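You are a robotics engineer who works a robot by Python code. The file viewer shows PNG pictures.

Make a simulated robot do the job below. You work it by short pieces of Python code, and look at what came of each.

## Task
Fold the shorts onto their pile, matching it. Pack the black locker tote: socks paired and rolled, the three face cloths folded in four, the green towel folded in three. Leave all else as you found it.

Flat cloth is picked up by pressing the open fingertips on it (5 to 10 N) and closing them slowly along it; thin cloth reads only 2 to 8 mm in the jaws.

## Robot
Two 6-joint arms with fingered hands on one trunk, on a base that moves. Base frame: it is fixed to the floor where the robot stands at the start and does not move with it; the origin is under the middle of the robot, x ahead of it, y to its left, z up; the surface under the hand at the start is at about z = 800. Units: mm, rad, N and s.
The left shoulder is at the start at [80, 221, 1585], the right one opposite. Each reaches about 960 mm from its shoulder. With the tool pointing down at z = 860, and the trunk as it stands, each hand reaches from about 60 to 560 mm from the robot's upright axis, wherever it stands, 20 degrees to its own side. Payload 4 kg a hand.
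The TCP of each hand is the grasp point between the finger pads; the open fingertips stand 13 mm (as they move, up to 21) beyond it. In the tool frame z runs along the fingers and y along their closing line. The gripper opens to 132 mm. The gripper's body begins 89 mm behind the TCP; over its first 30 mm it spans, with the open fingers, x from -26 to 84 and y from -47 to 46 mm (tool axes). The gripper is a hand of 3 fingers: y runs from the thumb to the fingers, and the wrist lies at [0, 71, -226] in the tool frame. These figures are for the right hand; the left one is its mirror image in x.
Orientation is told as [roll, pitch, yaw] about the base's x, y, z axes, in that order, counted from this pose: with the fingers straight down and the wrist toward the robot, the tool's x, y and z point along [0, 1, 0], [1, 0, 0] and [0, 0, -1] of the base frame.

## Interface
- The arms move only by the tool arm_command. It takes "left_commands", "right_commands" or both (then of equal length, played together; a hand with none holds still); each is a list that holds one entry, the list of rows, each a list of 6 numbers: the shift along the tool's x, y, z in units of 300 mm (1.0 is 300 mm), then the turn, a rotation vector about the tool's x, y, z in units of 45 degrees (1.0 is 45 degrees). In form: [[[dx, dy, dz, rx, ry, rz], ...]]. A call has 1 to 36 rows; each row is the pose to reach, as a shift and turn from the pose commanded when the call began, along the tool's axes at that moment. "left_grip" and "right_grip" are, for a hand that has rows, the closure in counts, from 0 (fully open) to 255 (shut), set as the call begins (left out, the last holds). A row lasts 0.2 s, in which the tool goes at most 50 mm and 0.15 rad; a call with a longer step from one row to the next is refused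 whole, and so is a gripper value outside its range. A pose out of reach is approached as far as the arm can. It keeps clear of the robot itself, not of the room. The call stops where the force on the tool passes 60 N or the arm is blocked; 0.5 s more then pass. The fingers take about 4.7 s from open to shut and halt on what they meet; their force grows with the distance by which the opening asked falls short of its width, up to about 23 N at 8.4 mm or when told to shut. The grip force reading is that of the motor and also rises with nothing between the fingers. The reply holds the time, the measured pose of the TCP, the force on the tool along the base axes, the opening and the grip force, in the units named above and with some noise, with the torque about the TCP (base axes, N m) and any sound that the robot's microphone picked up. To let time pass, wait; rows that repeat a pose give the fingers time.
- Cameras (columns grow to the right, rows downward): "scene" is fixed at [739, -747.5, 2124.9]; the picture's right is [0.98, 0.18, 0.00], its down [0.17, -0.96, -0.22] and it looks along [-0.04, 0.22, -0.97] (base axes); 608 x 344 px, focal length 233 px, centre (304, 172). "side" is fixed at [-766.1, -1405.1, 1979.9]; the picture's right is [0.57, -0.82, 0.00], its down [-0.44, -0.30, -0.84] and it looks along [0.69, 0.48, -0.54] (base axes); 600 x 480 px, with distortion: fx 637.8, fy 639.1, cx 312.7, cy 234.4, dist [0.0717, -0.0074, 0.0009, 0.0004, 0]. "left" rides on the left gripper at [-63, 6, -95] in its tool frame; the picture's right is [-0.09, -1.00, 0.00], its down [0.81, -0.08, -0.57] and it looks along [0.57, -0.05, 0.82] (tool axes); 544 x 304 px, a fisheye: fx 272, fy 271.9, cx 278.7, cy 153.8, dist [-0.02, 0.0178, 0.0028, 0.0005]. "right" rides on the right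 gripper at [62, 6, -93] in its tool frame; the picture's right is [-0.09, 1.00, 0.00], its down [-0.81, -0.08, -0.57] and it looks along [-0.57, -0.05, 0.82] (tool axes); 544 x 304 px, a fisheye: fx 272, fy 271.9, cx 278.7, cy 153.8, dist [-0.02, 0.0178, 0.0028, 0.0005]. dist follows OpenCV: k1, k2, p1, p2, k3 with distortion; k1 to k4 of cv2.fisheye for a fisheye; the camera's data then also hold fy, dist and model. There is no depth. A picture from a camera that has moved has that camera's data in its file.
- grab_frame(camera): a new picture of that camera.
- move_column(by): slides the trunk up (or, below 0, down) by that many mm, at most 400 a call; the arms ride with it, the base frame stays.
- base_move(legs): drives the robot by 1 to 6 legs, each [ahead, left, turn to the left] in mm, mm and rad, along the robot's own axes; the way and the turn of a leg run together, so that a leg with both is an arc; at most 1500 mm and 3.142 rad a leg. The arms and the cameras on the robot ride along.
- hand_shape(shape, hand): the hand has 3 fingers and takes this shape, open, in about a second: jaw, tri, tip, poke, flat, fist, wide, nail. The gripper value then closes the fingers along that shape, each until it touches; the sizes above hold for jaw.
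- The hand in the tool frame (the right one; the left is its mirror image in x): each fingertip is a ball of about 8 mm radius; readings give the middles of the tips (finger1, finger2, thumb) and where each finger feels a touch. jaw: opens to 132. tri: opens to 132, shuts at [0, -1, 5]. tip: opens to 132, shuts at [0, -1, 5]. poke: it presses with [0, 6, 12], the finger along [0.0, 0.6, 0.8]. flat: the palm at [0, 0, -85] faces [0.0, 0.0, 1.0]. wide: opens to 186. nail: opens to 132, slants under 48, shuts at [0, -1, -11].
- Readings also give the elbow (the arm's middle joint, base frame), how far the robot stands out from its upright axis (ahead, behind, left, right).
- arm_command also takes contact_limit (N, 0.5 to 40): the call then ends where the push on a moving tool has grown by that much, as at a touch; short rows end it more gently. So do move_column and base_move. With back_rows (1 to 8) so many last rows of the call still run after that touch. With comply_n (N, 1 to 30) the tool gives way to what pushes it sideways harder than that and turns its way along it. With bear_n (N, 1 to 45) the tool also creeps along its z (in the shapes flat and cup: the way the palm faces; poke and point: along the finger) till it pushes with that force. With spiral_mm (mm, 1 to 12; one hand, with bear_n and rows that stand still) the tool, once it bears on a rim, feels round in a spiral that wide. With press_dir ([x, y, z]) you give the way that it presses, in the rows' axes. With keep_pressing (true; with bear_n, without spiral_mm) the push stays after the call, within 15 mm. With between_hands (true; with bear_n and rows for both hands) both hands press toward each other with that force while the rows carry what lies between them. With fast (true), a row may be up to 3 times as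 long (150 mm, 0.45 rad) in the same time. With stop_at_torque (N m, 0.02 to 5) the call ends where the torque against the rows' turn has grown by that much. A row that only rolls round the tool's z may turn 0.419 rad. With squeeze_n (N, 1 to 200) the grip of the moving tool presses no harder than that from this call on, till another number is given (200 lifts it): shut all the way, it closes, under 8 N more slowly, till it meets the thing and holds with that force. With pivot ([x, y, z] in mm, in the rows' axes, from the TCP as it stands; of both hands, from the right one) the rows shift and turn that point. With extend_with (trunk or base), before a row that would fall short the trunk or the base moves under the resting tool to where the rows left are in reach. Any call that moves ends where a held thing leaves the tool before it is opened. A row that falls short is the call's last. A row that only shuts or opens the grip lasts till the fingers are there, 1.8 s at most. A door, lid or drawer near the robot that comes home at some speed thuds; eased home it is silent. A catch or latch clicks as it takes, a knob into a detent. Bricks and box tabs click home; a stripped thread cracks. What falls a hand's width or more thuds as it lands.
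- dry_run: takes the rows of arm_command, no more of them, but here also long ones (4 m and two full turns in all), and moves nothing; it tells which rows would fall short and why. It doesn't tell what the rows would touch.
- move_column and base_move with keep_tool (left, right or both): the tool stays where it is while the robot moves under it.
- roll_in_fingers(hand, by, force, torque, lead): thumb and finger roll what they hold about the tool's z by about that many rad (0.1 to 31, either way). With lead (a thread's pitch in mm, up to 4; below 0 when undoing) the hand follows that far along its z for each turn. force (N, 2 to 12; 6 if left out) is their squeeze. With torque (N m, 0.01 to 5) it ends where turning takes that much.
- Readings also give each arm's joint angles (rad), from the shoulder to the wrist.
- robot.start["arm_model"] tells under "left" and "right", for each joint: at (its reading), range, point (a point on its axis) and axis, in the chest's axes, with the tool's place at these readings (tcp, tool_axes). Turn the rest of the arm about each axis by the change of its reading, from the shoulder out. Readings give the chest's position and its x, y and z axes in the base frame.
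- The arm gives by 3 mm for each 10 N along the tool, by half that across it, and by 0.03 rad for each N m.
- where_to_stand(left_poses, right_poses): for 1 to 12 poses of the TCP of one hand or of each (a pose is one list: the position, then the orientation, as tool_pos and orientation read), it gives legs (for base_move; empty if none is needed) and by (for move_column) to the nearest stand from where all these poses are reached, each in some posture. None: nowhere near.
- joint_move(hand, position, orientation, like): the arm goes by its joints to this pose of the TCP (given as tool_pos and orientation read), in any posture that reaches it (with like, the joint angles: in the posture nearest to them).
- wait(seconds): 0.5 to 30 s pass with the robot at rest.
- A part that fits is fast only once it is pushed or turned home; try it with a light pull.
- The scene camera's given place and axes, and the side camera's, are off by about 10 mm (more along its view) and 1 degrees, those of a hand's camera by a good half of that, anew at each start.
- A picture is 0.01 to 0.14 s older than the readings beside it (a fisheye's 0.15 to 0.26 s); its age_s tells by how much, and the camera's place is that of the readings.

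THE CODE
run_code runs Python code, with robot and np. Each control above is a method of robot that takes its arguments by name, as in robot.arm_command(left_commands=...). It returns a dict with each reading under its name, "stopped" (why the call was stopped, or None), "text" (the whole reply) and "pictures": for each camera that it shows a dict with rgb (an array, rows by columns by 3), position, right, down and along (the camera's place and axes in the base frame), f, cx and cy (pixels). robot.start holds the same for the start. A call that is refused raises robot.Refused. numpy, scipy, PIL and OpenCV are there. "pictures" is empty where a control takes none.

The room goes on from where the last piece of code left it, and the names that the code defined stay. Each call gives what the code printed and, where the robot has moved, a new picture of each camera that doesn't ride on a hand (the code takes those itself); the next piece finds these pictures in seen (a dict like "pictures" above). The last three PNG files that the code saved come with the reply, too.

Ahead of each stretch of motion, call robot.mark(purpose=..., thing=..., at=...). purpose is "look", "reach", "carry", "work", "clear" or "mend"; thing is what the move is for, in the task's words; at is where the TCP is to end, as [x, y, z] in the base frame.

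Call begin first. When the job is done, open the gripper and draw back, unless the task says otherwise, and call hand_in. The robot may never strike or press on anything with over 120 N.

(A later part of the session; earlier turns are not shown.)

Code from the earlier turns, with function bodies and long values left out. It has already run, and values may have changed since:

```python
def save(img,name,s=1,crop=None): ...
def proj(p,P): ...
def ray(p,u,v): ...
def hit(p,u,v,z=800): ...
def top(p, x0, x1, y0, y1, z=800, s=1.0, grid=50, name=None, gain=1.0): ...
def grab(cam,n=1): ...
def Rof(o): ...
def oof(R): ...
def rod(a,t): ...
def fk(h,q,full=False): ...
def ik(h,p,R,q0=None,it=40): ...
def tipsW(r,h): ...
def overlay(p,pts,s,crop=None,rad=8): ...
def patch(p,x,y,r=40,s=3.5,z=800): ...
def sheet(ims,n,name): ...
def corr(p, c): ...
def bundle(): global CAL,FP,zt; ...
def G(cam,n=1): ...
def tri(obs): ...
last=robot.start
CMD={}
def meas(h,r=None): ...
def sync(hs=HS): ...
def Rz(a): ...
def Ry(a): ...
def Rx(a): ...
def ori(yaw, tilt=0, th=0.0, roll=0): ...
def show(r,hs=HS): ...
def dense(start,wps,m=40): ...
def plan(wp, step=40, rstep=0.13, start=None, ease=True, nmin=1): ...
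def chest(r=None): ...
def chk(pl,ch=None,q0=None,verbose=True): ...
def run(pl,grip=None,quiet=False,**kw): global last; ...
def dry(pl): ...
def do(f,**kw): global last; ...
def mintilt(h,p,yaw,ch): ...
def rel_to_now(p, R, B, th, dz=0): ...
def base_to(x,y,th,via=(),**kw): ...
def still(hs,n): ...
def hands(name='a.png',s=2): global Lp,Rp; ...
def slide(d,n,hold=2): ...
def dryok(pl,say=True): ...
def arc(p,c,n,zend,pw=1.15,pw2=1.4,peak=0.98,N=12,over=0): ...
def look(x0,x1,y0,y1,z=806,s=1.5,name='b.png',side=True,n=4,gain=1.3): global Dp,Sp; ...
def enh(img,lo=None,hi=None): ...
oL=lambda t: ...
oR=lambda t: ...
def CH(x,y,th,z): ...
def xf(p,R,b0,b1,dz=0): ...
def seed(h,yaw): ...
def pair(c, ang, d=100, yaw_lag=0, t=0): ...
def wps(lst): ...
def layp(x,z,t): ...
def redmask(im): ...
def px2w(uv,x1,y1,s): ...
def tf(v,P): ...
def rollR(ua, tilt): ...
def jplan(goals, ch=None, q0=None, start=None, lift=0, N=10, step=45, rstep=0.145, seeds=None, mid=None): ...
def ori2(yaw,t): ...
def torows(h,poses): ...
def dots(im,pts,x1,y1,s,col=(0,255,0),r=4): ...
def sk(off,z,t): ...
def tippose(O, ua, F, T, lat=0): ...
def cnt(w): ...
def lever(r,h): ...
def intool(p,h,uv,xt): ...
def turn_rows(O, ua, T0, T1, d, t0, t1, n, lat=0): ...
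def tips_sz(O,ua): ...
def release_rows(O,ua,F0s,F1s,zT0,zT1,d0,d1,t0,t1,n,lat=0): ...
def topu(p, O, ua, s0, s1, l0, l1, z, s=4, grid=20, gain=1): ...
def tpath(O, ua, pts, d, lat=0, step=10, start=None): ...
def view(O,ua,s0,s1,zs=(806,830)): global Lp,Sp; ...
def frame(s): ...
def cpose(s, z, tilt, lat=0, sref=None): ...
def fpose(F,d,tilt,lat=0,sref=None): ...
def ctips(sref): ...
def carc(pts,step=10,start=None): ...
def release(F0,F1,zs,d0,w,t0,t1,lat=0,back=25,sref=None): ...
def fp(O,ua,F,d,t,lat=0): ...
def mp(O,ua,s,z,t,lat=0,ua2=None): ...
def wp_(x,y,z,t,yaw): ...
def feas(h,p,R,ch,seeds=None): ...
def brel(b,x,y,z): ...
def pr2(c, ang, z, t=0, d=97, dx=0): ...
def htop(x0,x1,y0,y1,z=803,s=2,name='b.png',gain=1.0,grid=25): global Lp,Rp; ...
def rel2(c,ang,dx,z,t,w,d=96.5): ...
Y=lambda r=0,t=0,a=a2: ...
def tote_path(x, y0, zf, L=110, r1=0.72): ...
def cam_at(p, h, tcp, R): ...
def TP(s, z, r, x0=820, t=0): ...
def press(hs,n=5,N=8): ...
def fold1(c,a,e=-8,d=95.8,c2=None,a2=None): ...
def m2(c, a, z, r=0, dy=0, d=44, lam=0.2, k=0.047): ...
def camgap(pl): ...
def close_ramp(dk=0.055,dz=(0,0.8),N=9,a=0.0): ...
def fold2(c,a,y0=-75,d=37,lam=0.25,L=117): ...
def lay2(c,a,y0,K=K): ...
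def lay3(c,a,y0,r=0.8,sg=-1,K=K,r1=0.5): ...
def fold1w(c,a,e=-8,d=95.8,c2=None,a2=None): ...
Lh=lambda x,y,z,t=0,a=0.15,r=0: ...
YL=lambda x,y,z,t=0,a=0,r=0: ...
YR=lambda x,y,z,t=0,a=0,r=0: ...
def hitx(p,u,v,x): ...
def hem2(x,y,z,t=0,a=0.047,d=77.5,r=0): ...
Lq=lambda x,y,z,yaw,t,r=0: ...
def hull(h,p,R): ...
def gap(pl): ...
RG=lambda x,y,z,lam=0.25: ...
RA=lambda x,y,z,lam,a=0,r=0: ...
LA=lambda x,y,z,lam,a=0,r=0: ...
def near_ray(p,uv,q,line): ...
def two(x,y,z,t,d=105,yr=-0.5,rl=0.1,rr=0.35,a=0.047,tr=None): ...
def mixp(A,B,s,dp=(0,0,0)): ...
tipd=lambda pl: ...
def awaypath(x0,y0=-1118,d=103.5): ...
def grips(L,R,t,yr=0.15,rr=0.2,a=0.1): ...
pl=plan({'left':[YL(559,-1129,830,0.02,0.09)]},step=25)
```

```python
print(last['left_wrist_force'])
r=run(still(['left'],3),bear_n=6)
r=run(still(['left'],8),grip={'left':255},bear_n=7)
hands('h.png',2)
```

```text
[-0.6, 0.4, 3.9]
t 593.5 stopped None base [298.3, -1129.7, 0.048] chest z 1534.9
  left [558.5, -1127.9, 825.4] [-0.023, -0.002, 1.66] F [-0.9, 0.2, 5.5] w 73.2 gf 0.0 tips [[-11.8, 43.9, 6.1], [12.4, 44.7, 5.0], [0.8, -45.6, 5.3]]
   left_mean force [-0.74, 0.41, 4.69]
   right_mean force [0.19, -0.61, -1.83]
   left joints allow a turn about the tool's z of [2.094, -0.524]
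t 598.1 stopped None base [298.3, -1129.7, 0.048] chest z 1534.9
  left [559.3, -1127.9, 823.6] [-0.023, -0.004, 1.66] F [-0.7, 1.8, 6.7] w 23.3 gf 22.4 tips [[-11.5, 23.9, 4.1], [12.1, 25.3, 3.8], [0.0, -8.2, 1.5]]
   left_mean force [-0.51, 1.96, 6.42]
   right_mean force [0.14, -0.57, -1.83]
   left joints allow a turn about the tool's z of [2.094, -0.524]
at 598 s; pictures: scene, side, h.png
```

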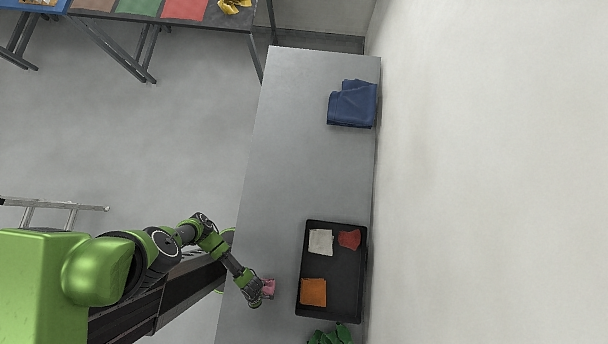

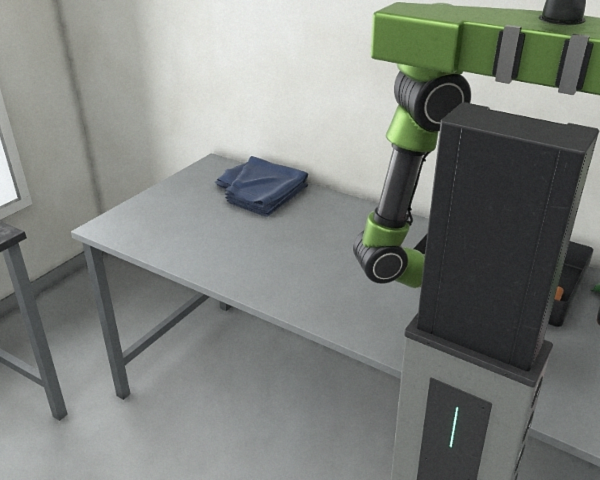

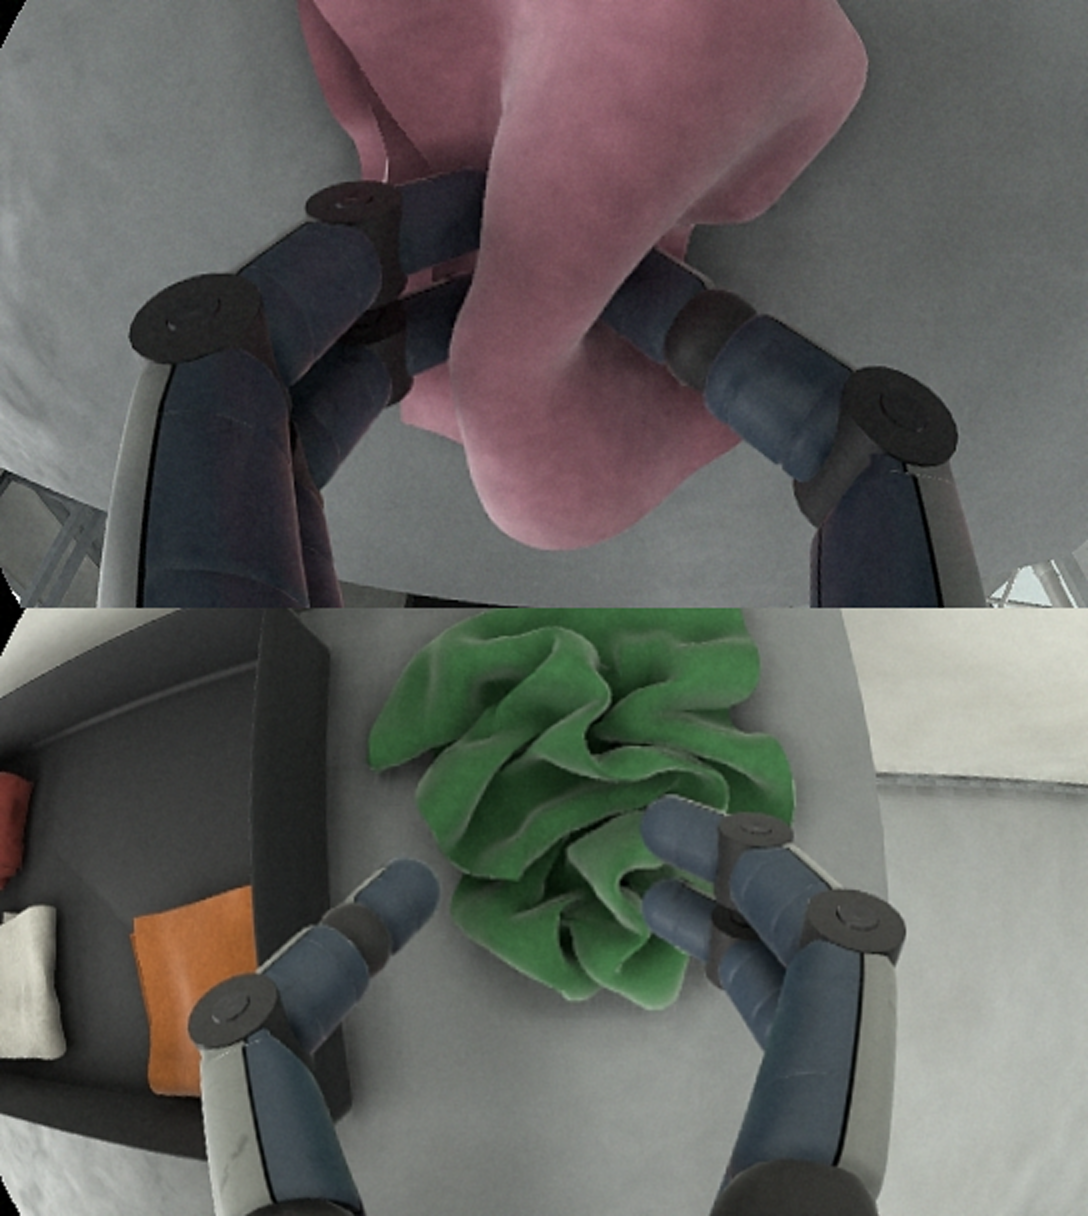

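```python
print(Lq(0,0,0,1.66,0.02)[1].round(2), CMD['left'][1].round(2))
wp=[Lq(561,-1127,870,1.64,0.04),Lq(600,-1100,935,1.4,0.16),Lq(670,-1045,962,0.95,0.36),Lq(750,-995,962,0.5,0.48),Lq(808,-967,940,0.14,0.40),Lq(820,-962,890,0.06,0.17)]
pl=plan({'left':wp},step=35,rstep=0.12)
chk(pl); dryok(pl)
```

```text
[[-1.   -0.09  0.02]
 [-0.09  1.    0.  ]
 [-0.02 -0.   -1.  ]] [[-1.   -0.09  0.02]
 [-0.09  1.    0.  ]
 [-0.02  0.   -1.  ]]
left n 18 maxerr [1.38 0.01] bad [] margins [1.13 0.79 0.53 2.26 0.   0.9 ] maxdq 0.21 wrist xmax 851.0 elbow zmin 1158.0 min|q5| 0.93
at 598 s; pictures: scene, side
```

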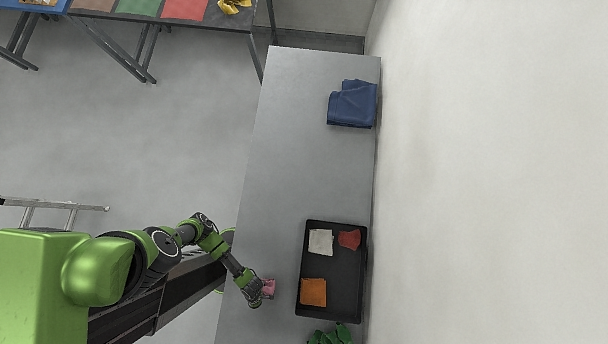

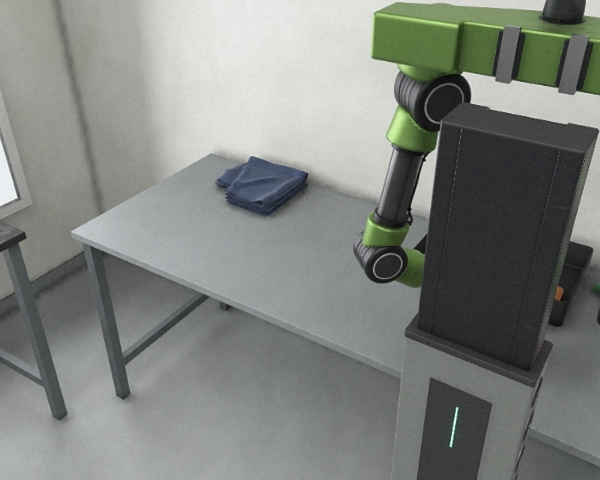

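```python
wp=[Lq(561,-1127,870,1.64,0.04),Lq(600,-1100,935,1.4,0.18),Lq(670,-1045,962,0.95,0.40),Lq(750,-995,962,0.5,0.52),Lq(808,-967,940,0.14,0.44),Lq(820,-962,890,0.06,0.2)]
pl=plan({'left':wp},step=35,rstep=0.12)
chk(pl); print(dryok(pl))
robot.mark(purpose="carry",thing="pink face cloth",at=[822,-962,830])
r=run(pl)
hands('h.png',2)
look(650,1120,-1250,-680,z=812,s=2,side=False)
```

```text
left n 19 maxerr [0.03 0.  ] bad [] margins [1.13 0.78 0.52 2.26 0.02 0.9 ] maxdq 0.19 wrist xmax 844.0 elbow zmin 1158.0 min|q5| 0.92
True
t 602.5 stopped None base [298.3, -1129.7, 0.048] chest z 1534.8
  left [819.1, -962.1, 889.6] [-0.017, -0.202, 0.063] F [-0.3, 0.3, -1.0] w 19.7 gf 22.6 tips [[-12.5, 23.0, 3.9], [11.6, 22.1, 3.5], [-0.5, -6.1, 1.9]]
   left joints allow a turn about the tool's z of [3.142, -2.793]
at 603 s; pictures: scene, side, h.png, b.png
```

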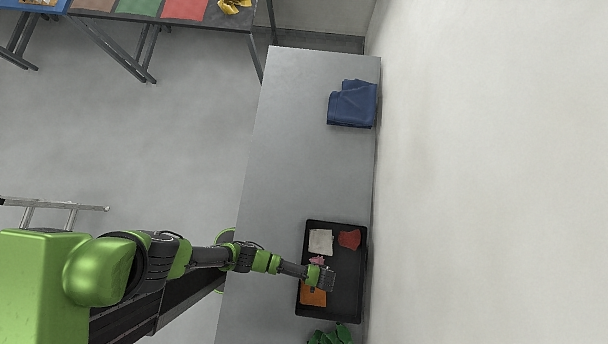

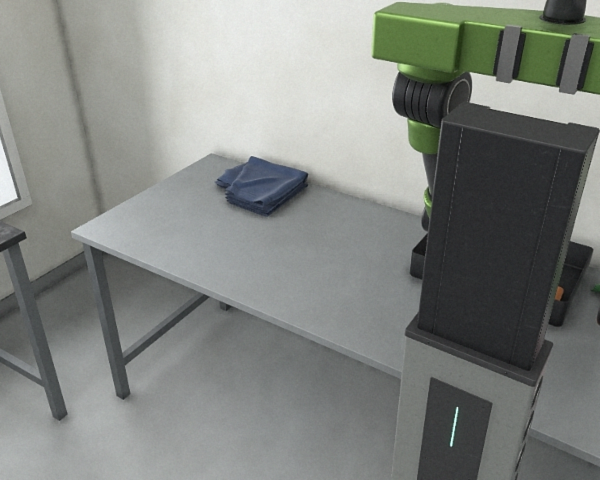

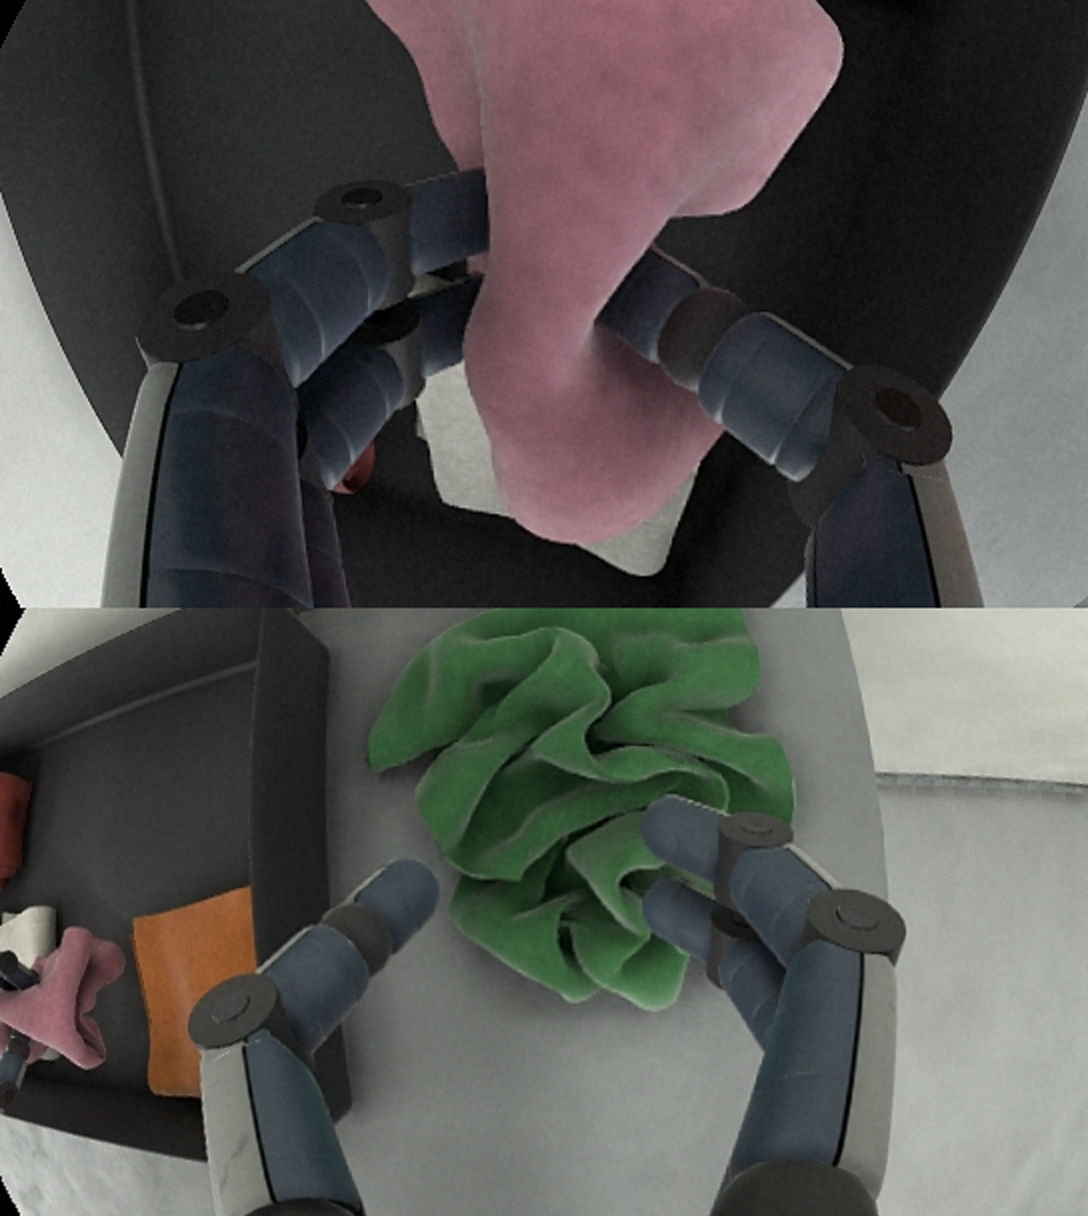

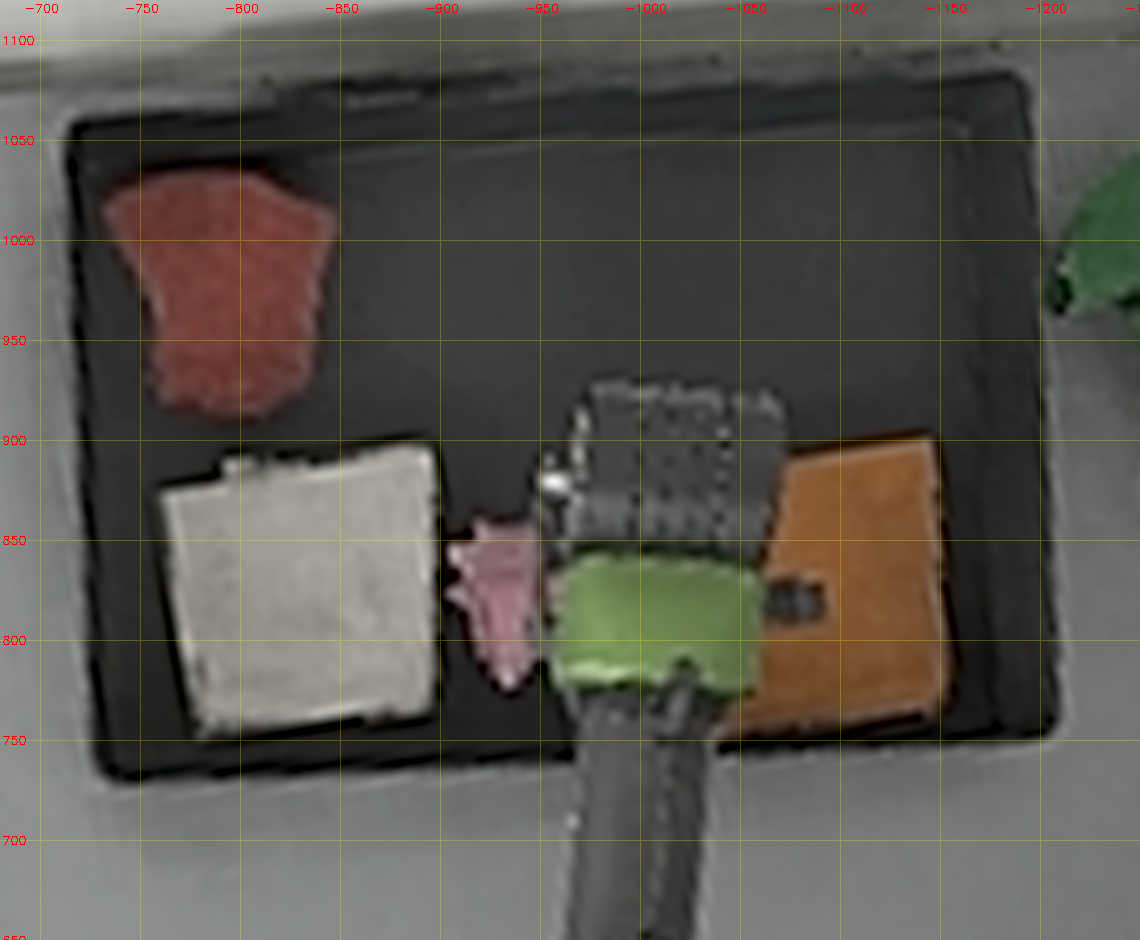

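```python
pl=plan({'left':[Lq(823,-964,862,0.06,0.08),Lq(825,-965,835,0.06,0.02)]},step=18,rstep=0.1)
chk(pl)
r=run(pl)
hands('h.png',2)
```

```text
left n 5 maxerr [0.03 0.  ] bad [] margins [1.71 1.48 0.48 2.76 0.03 2.82] maxdq 0.18 wrist xmax 891.0 elbow zmin 1193.0 min|q5| 1.79
t 604.0 stopped None base [298.3, -1129.7, 0.048] chest z 1534.9
  left [825.2, -965.2, 835.1] [-0.003, -0.024, 0.061] F [-0.7, 0.9, 2.8] w 19.4 gf 22.7 tips [[-11.9, 21.8, 3.6], [12.5, 20.9, 2.7], [-0.3, -7.2, 1.5]]
   left joints allow a turn about the tool's z of [3.142, -2.793]
at 604 s; pictures: scene, side, h.png
```

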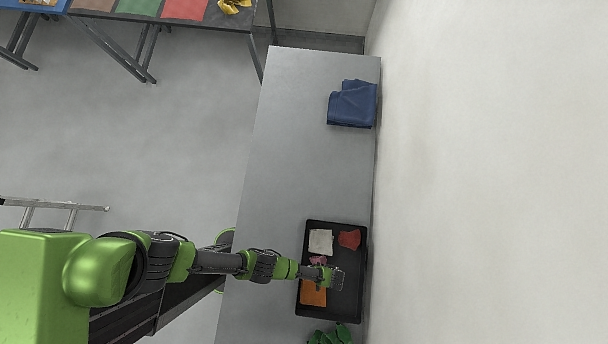

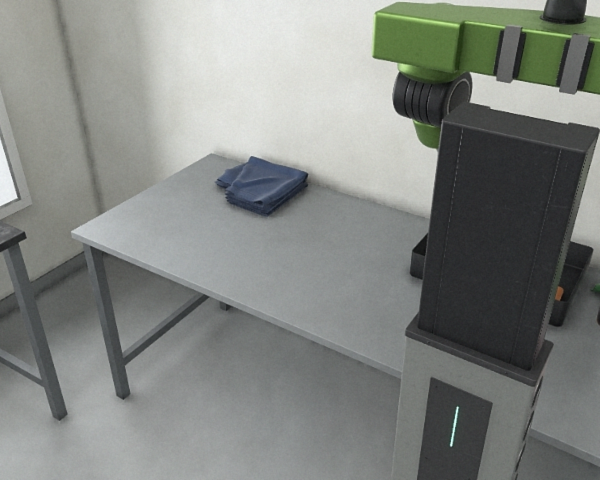

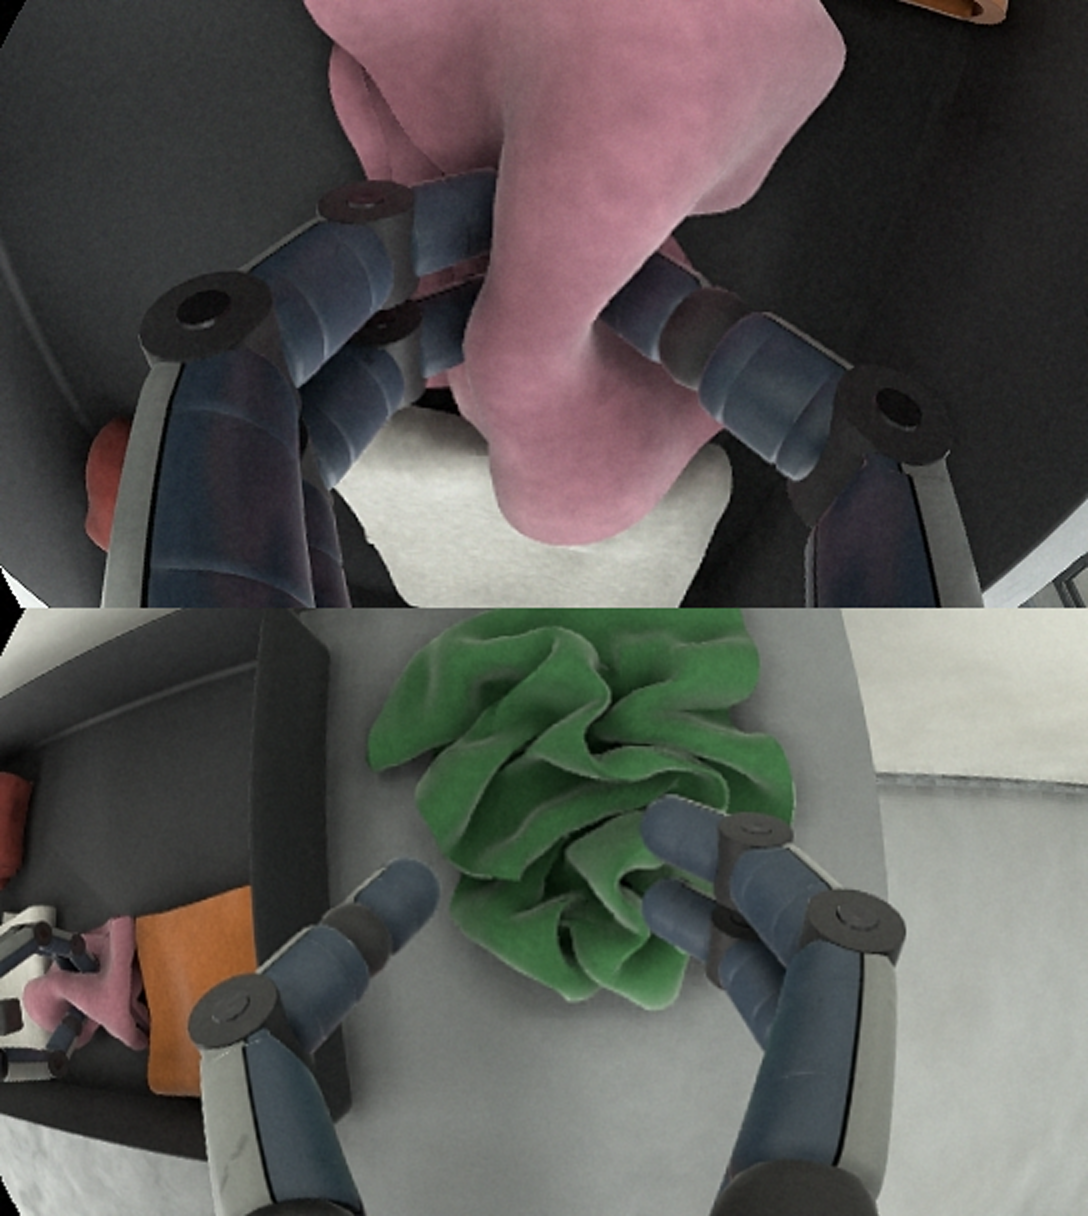

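```python
robot.mark(purpose="clear",thing="pink face cloth",at=[825,-965,835])
r=run(still(['left'],9),grip={'left':cnt(76)})
hands('h.png',2)
```

```text
t 607.4 stopped None base [298.3, -1129.7, 0.048] chest z 1534.8
  left [823.5, -964.5, 834.7] [-0.003, -0.021, 0.061] F [-0.2, 0.5, -0.4] w 75.8 gf 0.0 tips [[-11.8, 45.7, 5.3], [12.8, 47.3, 5.3], [0.3, -47.3, 3.6]]
   left_mean force [-0.3, 0.59, 0.57]
   right_mean force [0.07, -0.93, -1.85]
   left joints allow a turn about the tool's z of [3.142, -2.793]
at 607 s; pictures: scene, side, h.png
```

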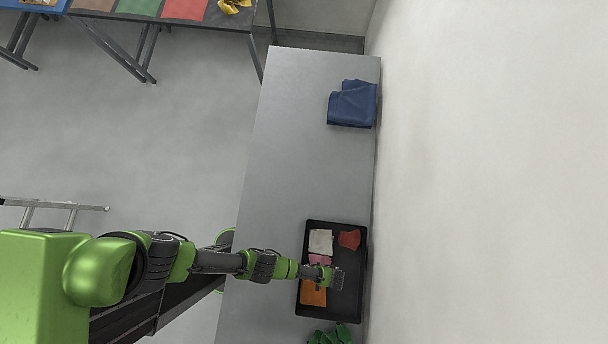

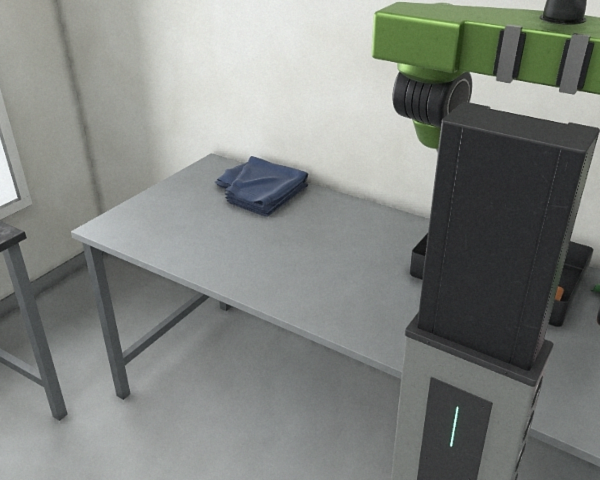

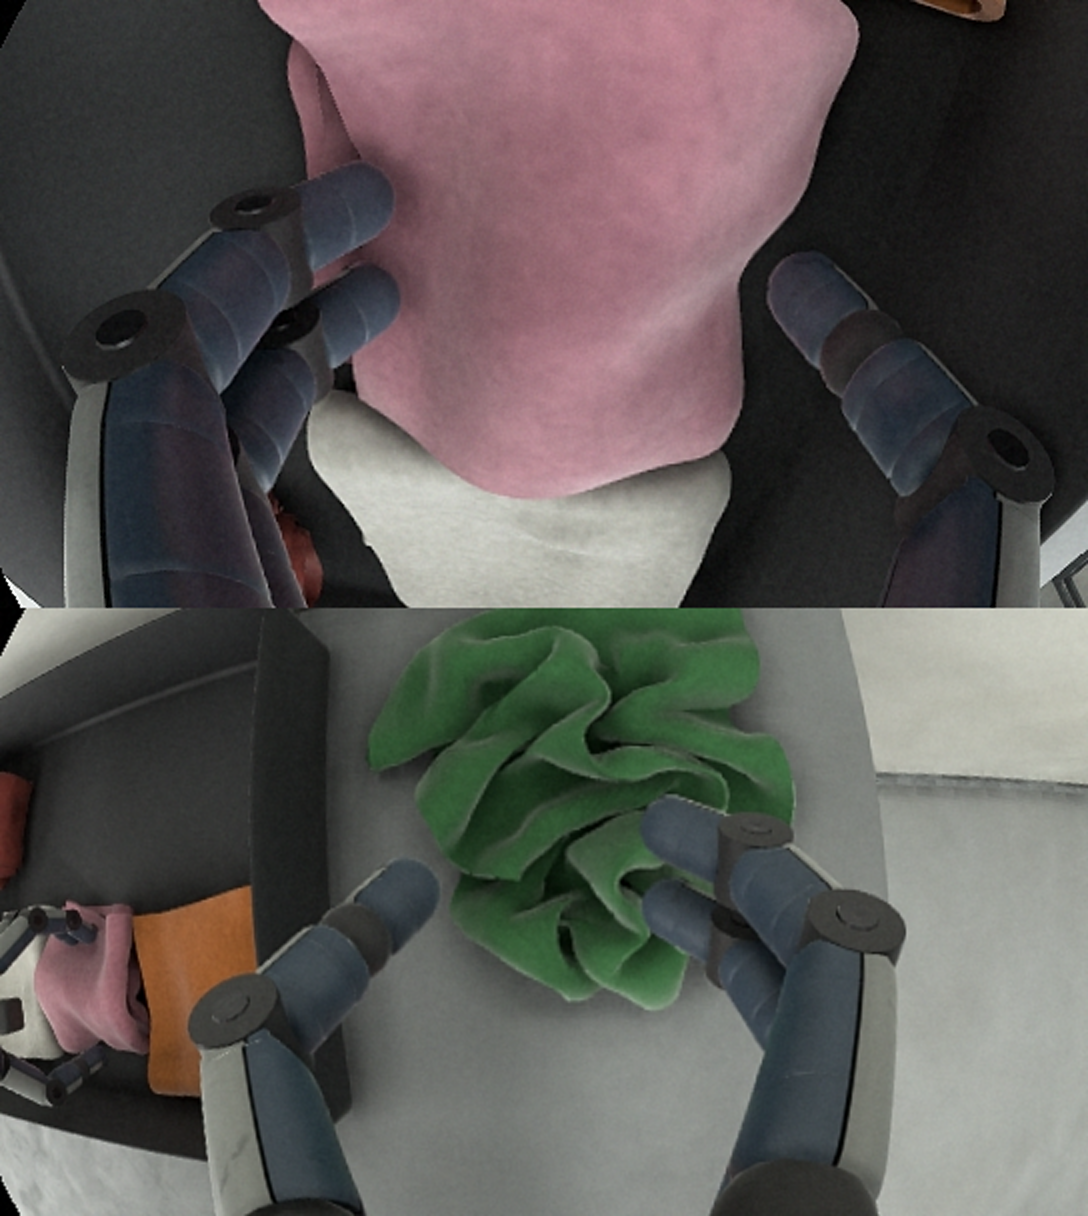

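```python
robot.mark(purpose="clear",thing="pink face cloth",at=[815,-915,935])
pl=plan({'left':[Lq(823,-962,865,0.06,0.09),Lq(820,-945,905,0.06,0.26),Lq(815,-915,935,0.06,0.40)]},step=30,rstep=0.12)
chk(pl)
r=run(pl)
hands('h.png',2)
look(650,1120,-1250,-680,z=815,s=2,side=False)
```

```text
left n 5 maxerr [0.02 0.  ] bad [] margins [1.71 1.28 0.73 2.76 0.01 2.83] maxdq 0.31 wrist xmax 882.0 elbow zmin 1168.0 min|q5| 1.89
t 609.1 stopped None base [298.3, -1129.7, 0.048] chest z 1534.8
  left [813.9, -914.2, 935.1] [-0.026, -0.398, 0.065] F [-0.8, -0.2, -2.0] w 75.7 gf 0.0 tips [[-11.8, 45.7, 5.3], [12.8, 47.3, 5.3], [0.3, -47.3, 3.6]]
   left joints allow a turn about the tool's z of [2.967, -2.793]
at 609 s; pictures: scene, side, h.png, b.png
```

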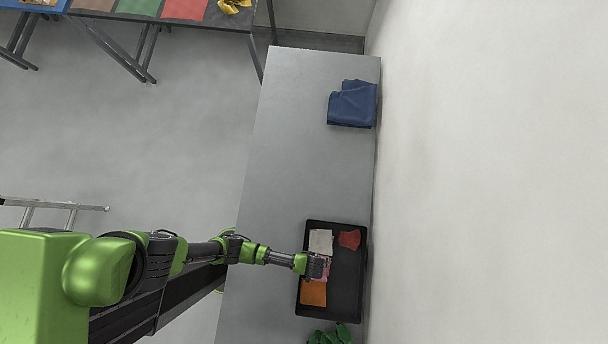

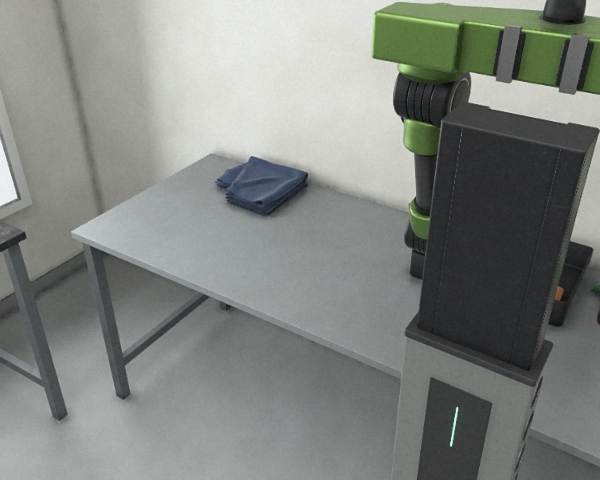

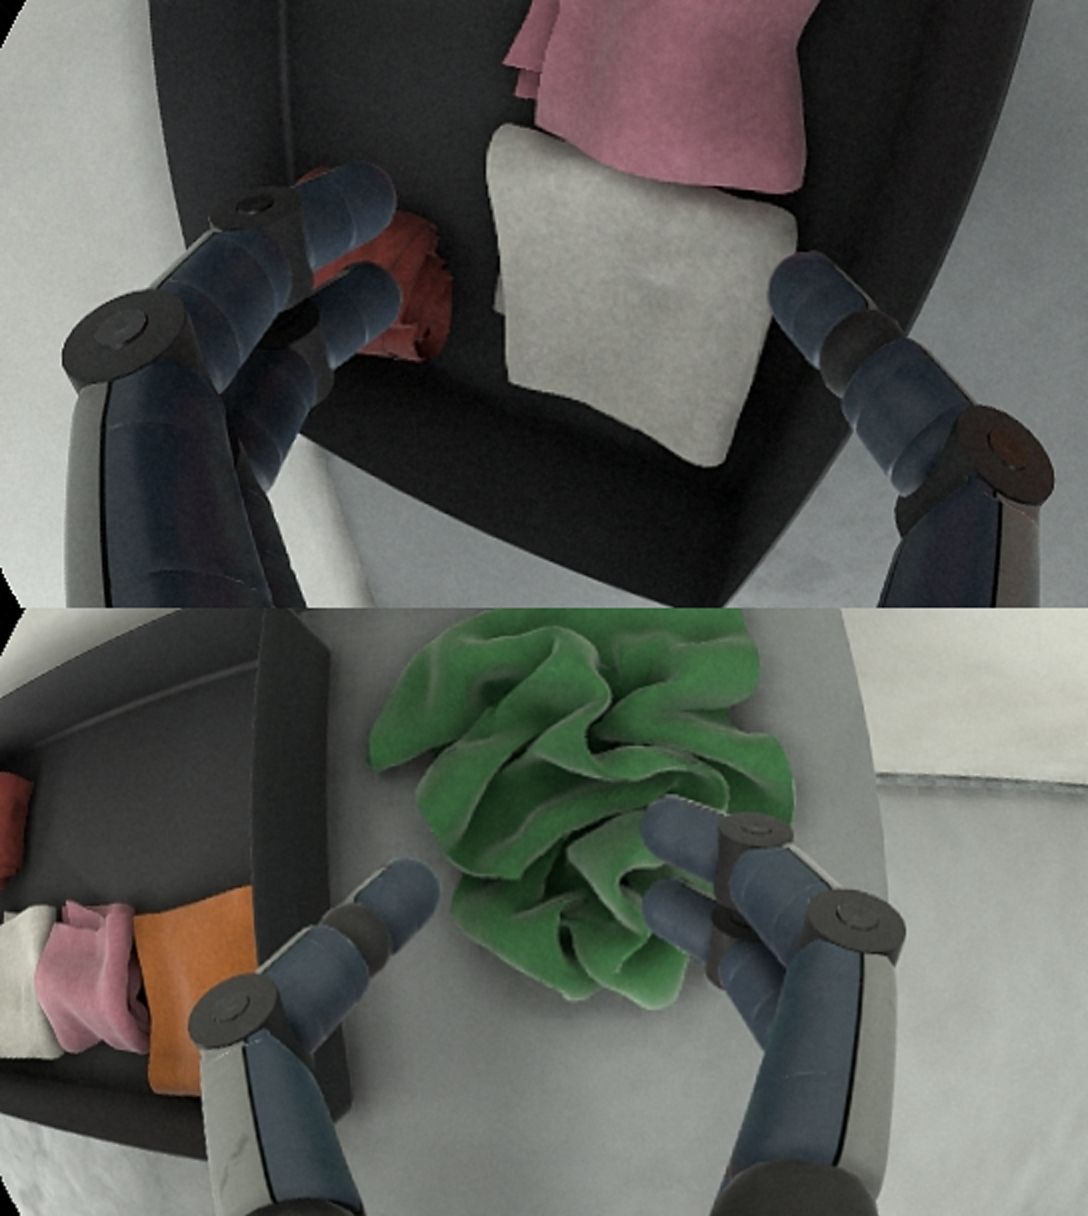

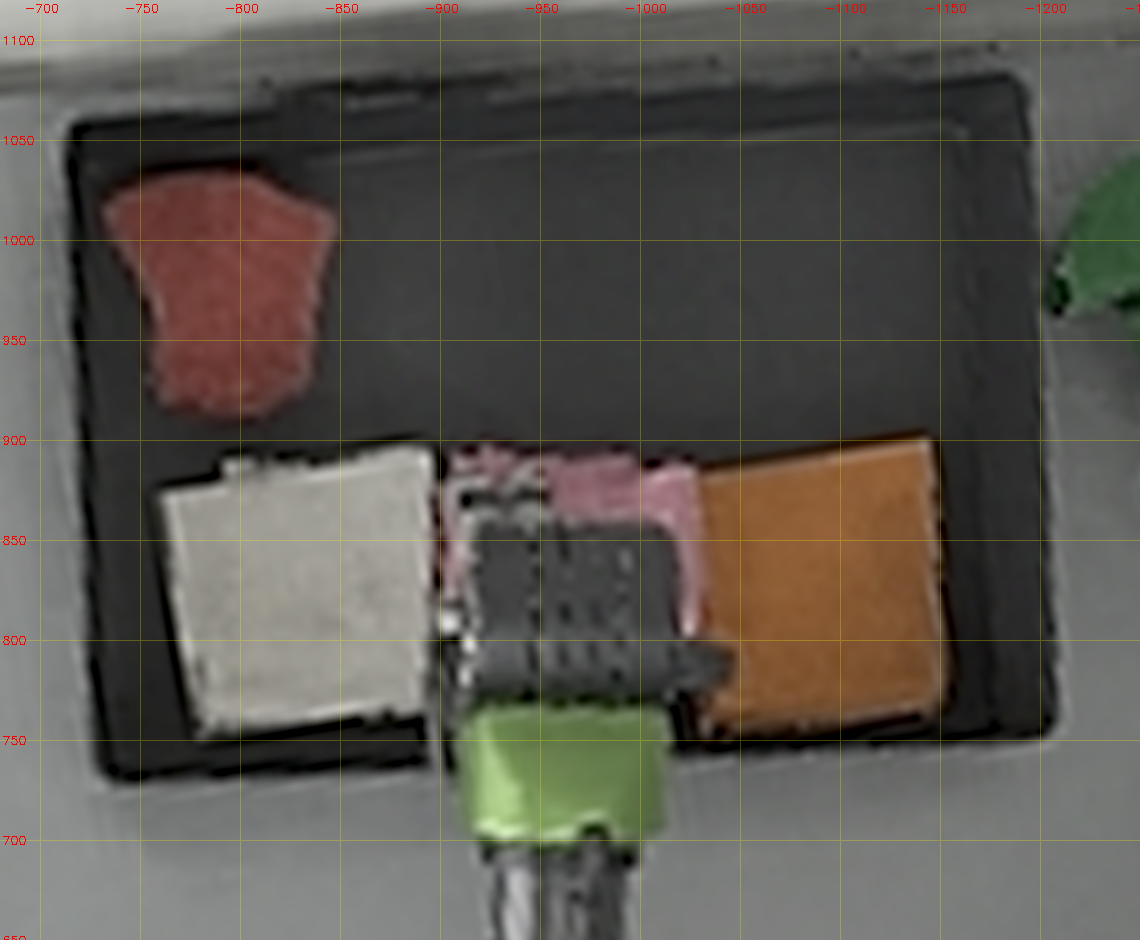

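```python
from PIL import Image
Lp=G('left',6); Rp=G('right',8)
a=Image.fromarray(np.clip(Rp['rgb'],0,255).astype(np.uint8)).crop((0,125,140,255)).resize((980,910),Image.BICUBIC); a.save('a.png')
b=Image.fromarray(np.clip(Lp['rgb'],0,255).astype(np.uint8)).crop((220,0,440,250)).resize((880,1000),Image.BICUBIC); b.save('b.png')
for uv in [(252,33),(259,48),(268,62),(401,92),(400,22),(409,2),(330,92)]:
    print(uv,hit(Lp,*uv,z=818).round(),hit(Lp,*uv,z=835).round())
```

```text
(252, 33) [ 897. -926.  818.] [ 888. -929.  835.]
(259, 48) [ 889. -914.  818.] [ 881. -918.  835.]
(268, 62) [ 879. -904.  818.] [ 872. -909.  835.]
(401, 92) [ 770. -913.  818.] [ 772. -917.  835.]
(400, 22) [ 786. -963.  818.] [ 786. -963.  835.]
(409, 2) [ 783. -979.  818.] [ 784. -978.  835.]
(330, 92) [ 823. -894.  818.] [ 820. -900.  835.]
at 609 s; pictures: a.png, b.png
```

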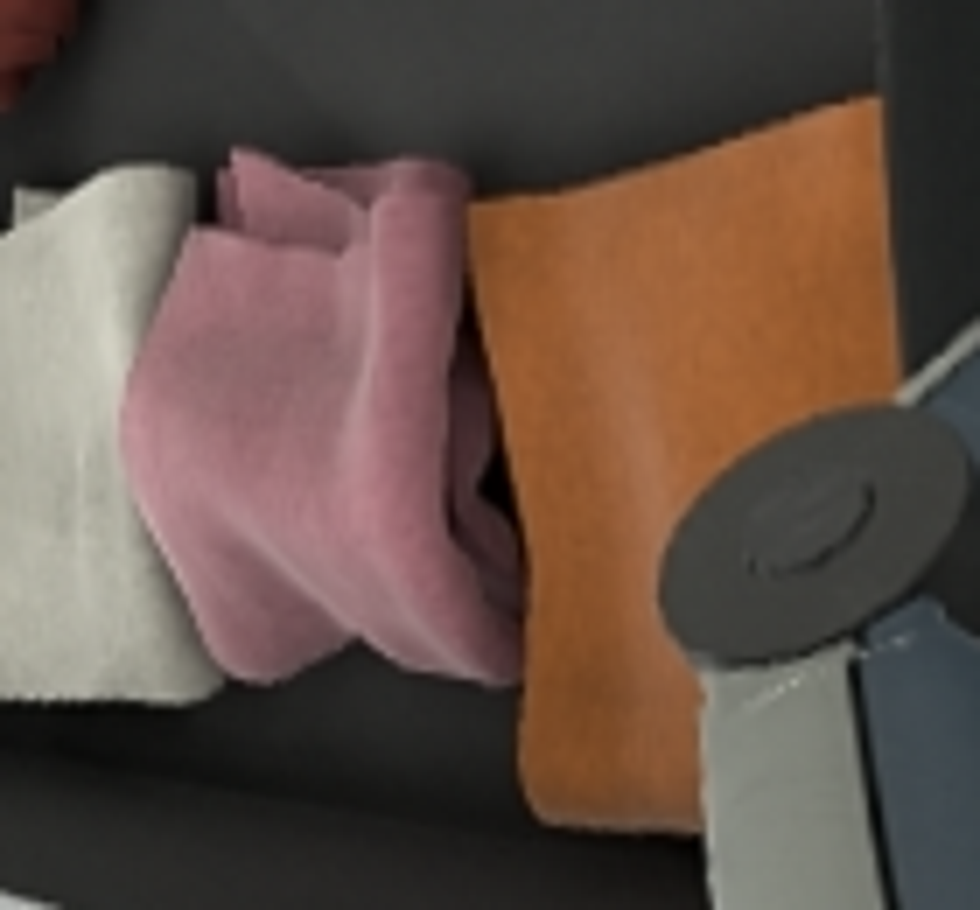

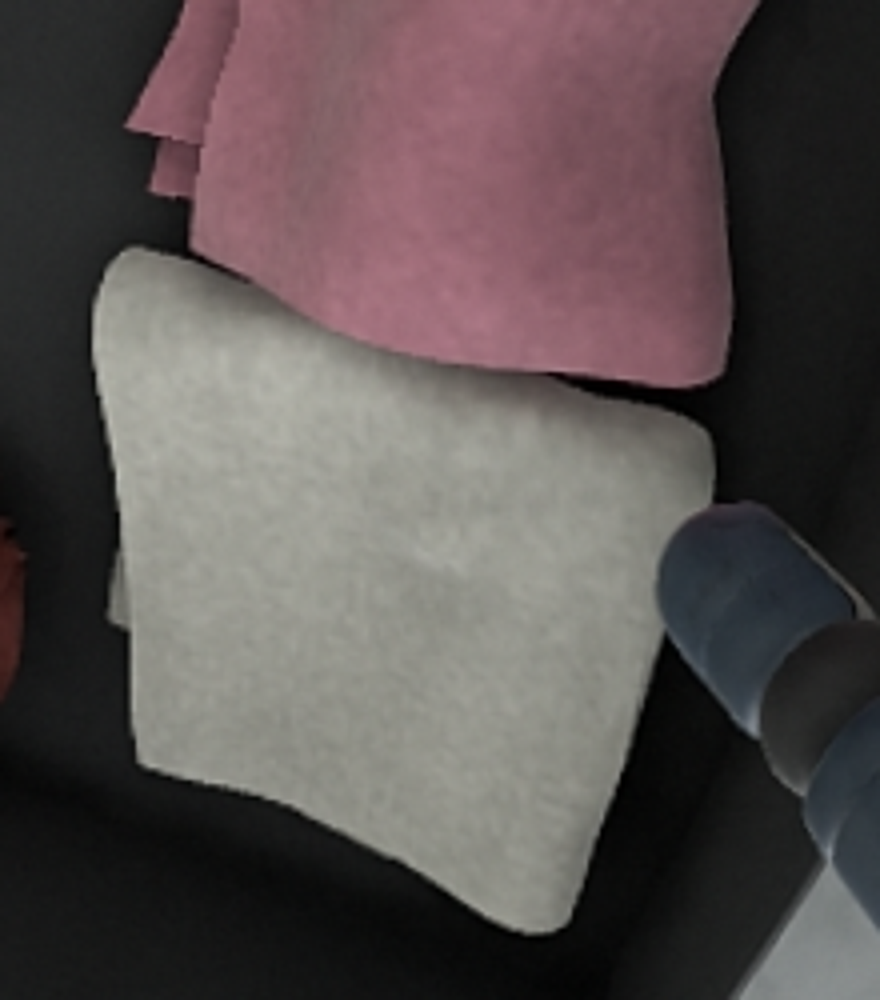

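```python
def cR(u,v): return (u/7,125+v/7)
def cL(u,v): return (220+u/4,v/4)
for nm,l,r_ in [('top corner',(192,247),(192,228)),('2nd corner',(126,128),(233,149)),('3rd',(150,192),(219,170)),('near-left',(718,378),(232,674)),('notch',(714,92),(358,640)),('crest left',(430,358),(122,420))]:
    print(nm,tri([(Lp,cL(*l)),(Rp,cR(*r_))]))
for nm,r_ in [('near right foot',(515,680)),('tunnel apex',(480,480)),('crest right',(440,470)),('far right',(450,170))]:
    print(nm,[hit(Rp,*cR(*r_),z=z).round() for z in (812,830,850)])
```

```text
top corner [ 879.6035244  -903.64268806  817.53883401]
2nd corner [ 897.40938782 -926.38332886  819.73648649]
3rd [ 892.85092179 -912.27775497  814.16471783]
near-left [ 772.32683358 -911.19269847  822.22371942]
notch [ 786.54728379 -961.5768577   817.83783779]
crest left [ 829.21830664 -899.69113816  837.64034501]
near right foot [array([  781., -1011.,   812.]), array([  787., -1030.,   830.]), array([  794., -1052.,   850.])]
tunnel apex [array([  825., -1007.,   812.]), array([  828., -1026.,   830.]), array([  832., -1048.,   850.])]
crest right [array([ 826., -993.,  812.]), array([  829., -1013.,   830.]), array([  833., -1036.,   850.])]
far right [array([  891., -1002.,   812.]), array([  890., -1022.,   830.]), array([  890., -1044.,   850.])]
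at 609 s; pictures: none, as the robot has not moved
```

```python
wp=[Lq(818,-935,925,0.6,0.33),Lq(821,-955,900,1.2,0.2),Lq(822,-965,868,1.62,0.06),Lq(822,-965,836,1.62,0.02)]
pl=plan({'left':wp},step=22,rstep=0.14)
chk(pl); print(dryok(pl))
```

```text
left n 14 maxerr [0. 0.] bad [] margins [1.81 1.29 1.02 2.14 0.02 1.54] maxdq 0.14 wrist xmax 814.0 elbow zmin 1169.0 min|q5| 1.35
True
at 609 s; pictures: scene, side
```

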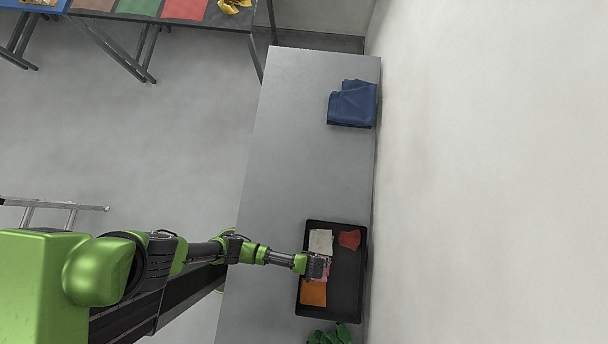

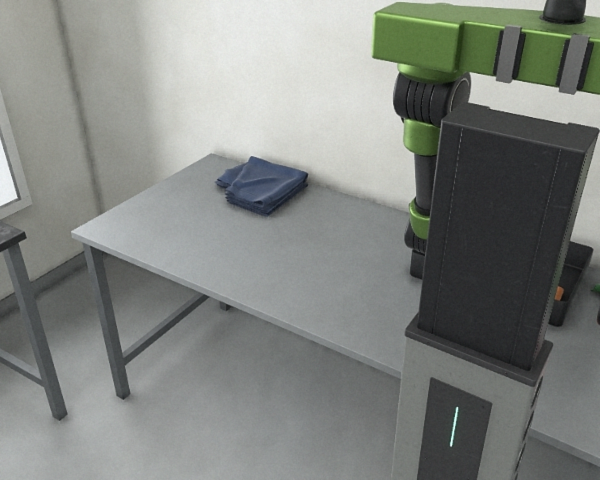

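```python
robot.mark(purpose="work",thing="pink face cloth",at=[830,-963,833])
wp=[Lq(818,-935,925,0.6,0.33),Lq(820,-955,900,1.2,0.2),Lq(820,-963,868,1.62,0.06),Lq(822,-963,850,1.62,0.03),Lq(830,-963,834,1.62,0.02)]
pl=plan({'left':wp},step=18,rstep=0.14)
r=run(pl,grip={'left':cnt(52)})
hands('h.png',2)
```

```text
t 612.6 stopped None base [298.2, -1129.7, 0.048] chest z 1534.9
  left [828.2, -962.5, 836.0] [-0.019, 0.002, 1.621] F [-1.7, 0.7, 5.1] w 51.7 gf 0.1 tips [[-12.2, 33.5, 5.0], [11.9, 34.5, 5.1], [0.2, -35.1, 3.5]]
   left joints allow a turn about the tool's z of [4.712, -1.222]
at 613 s; pictures: scene, side, h.png
```

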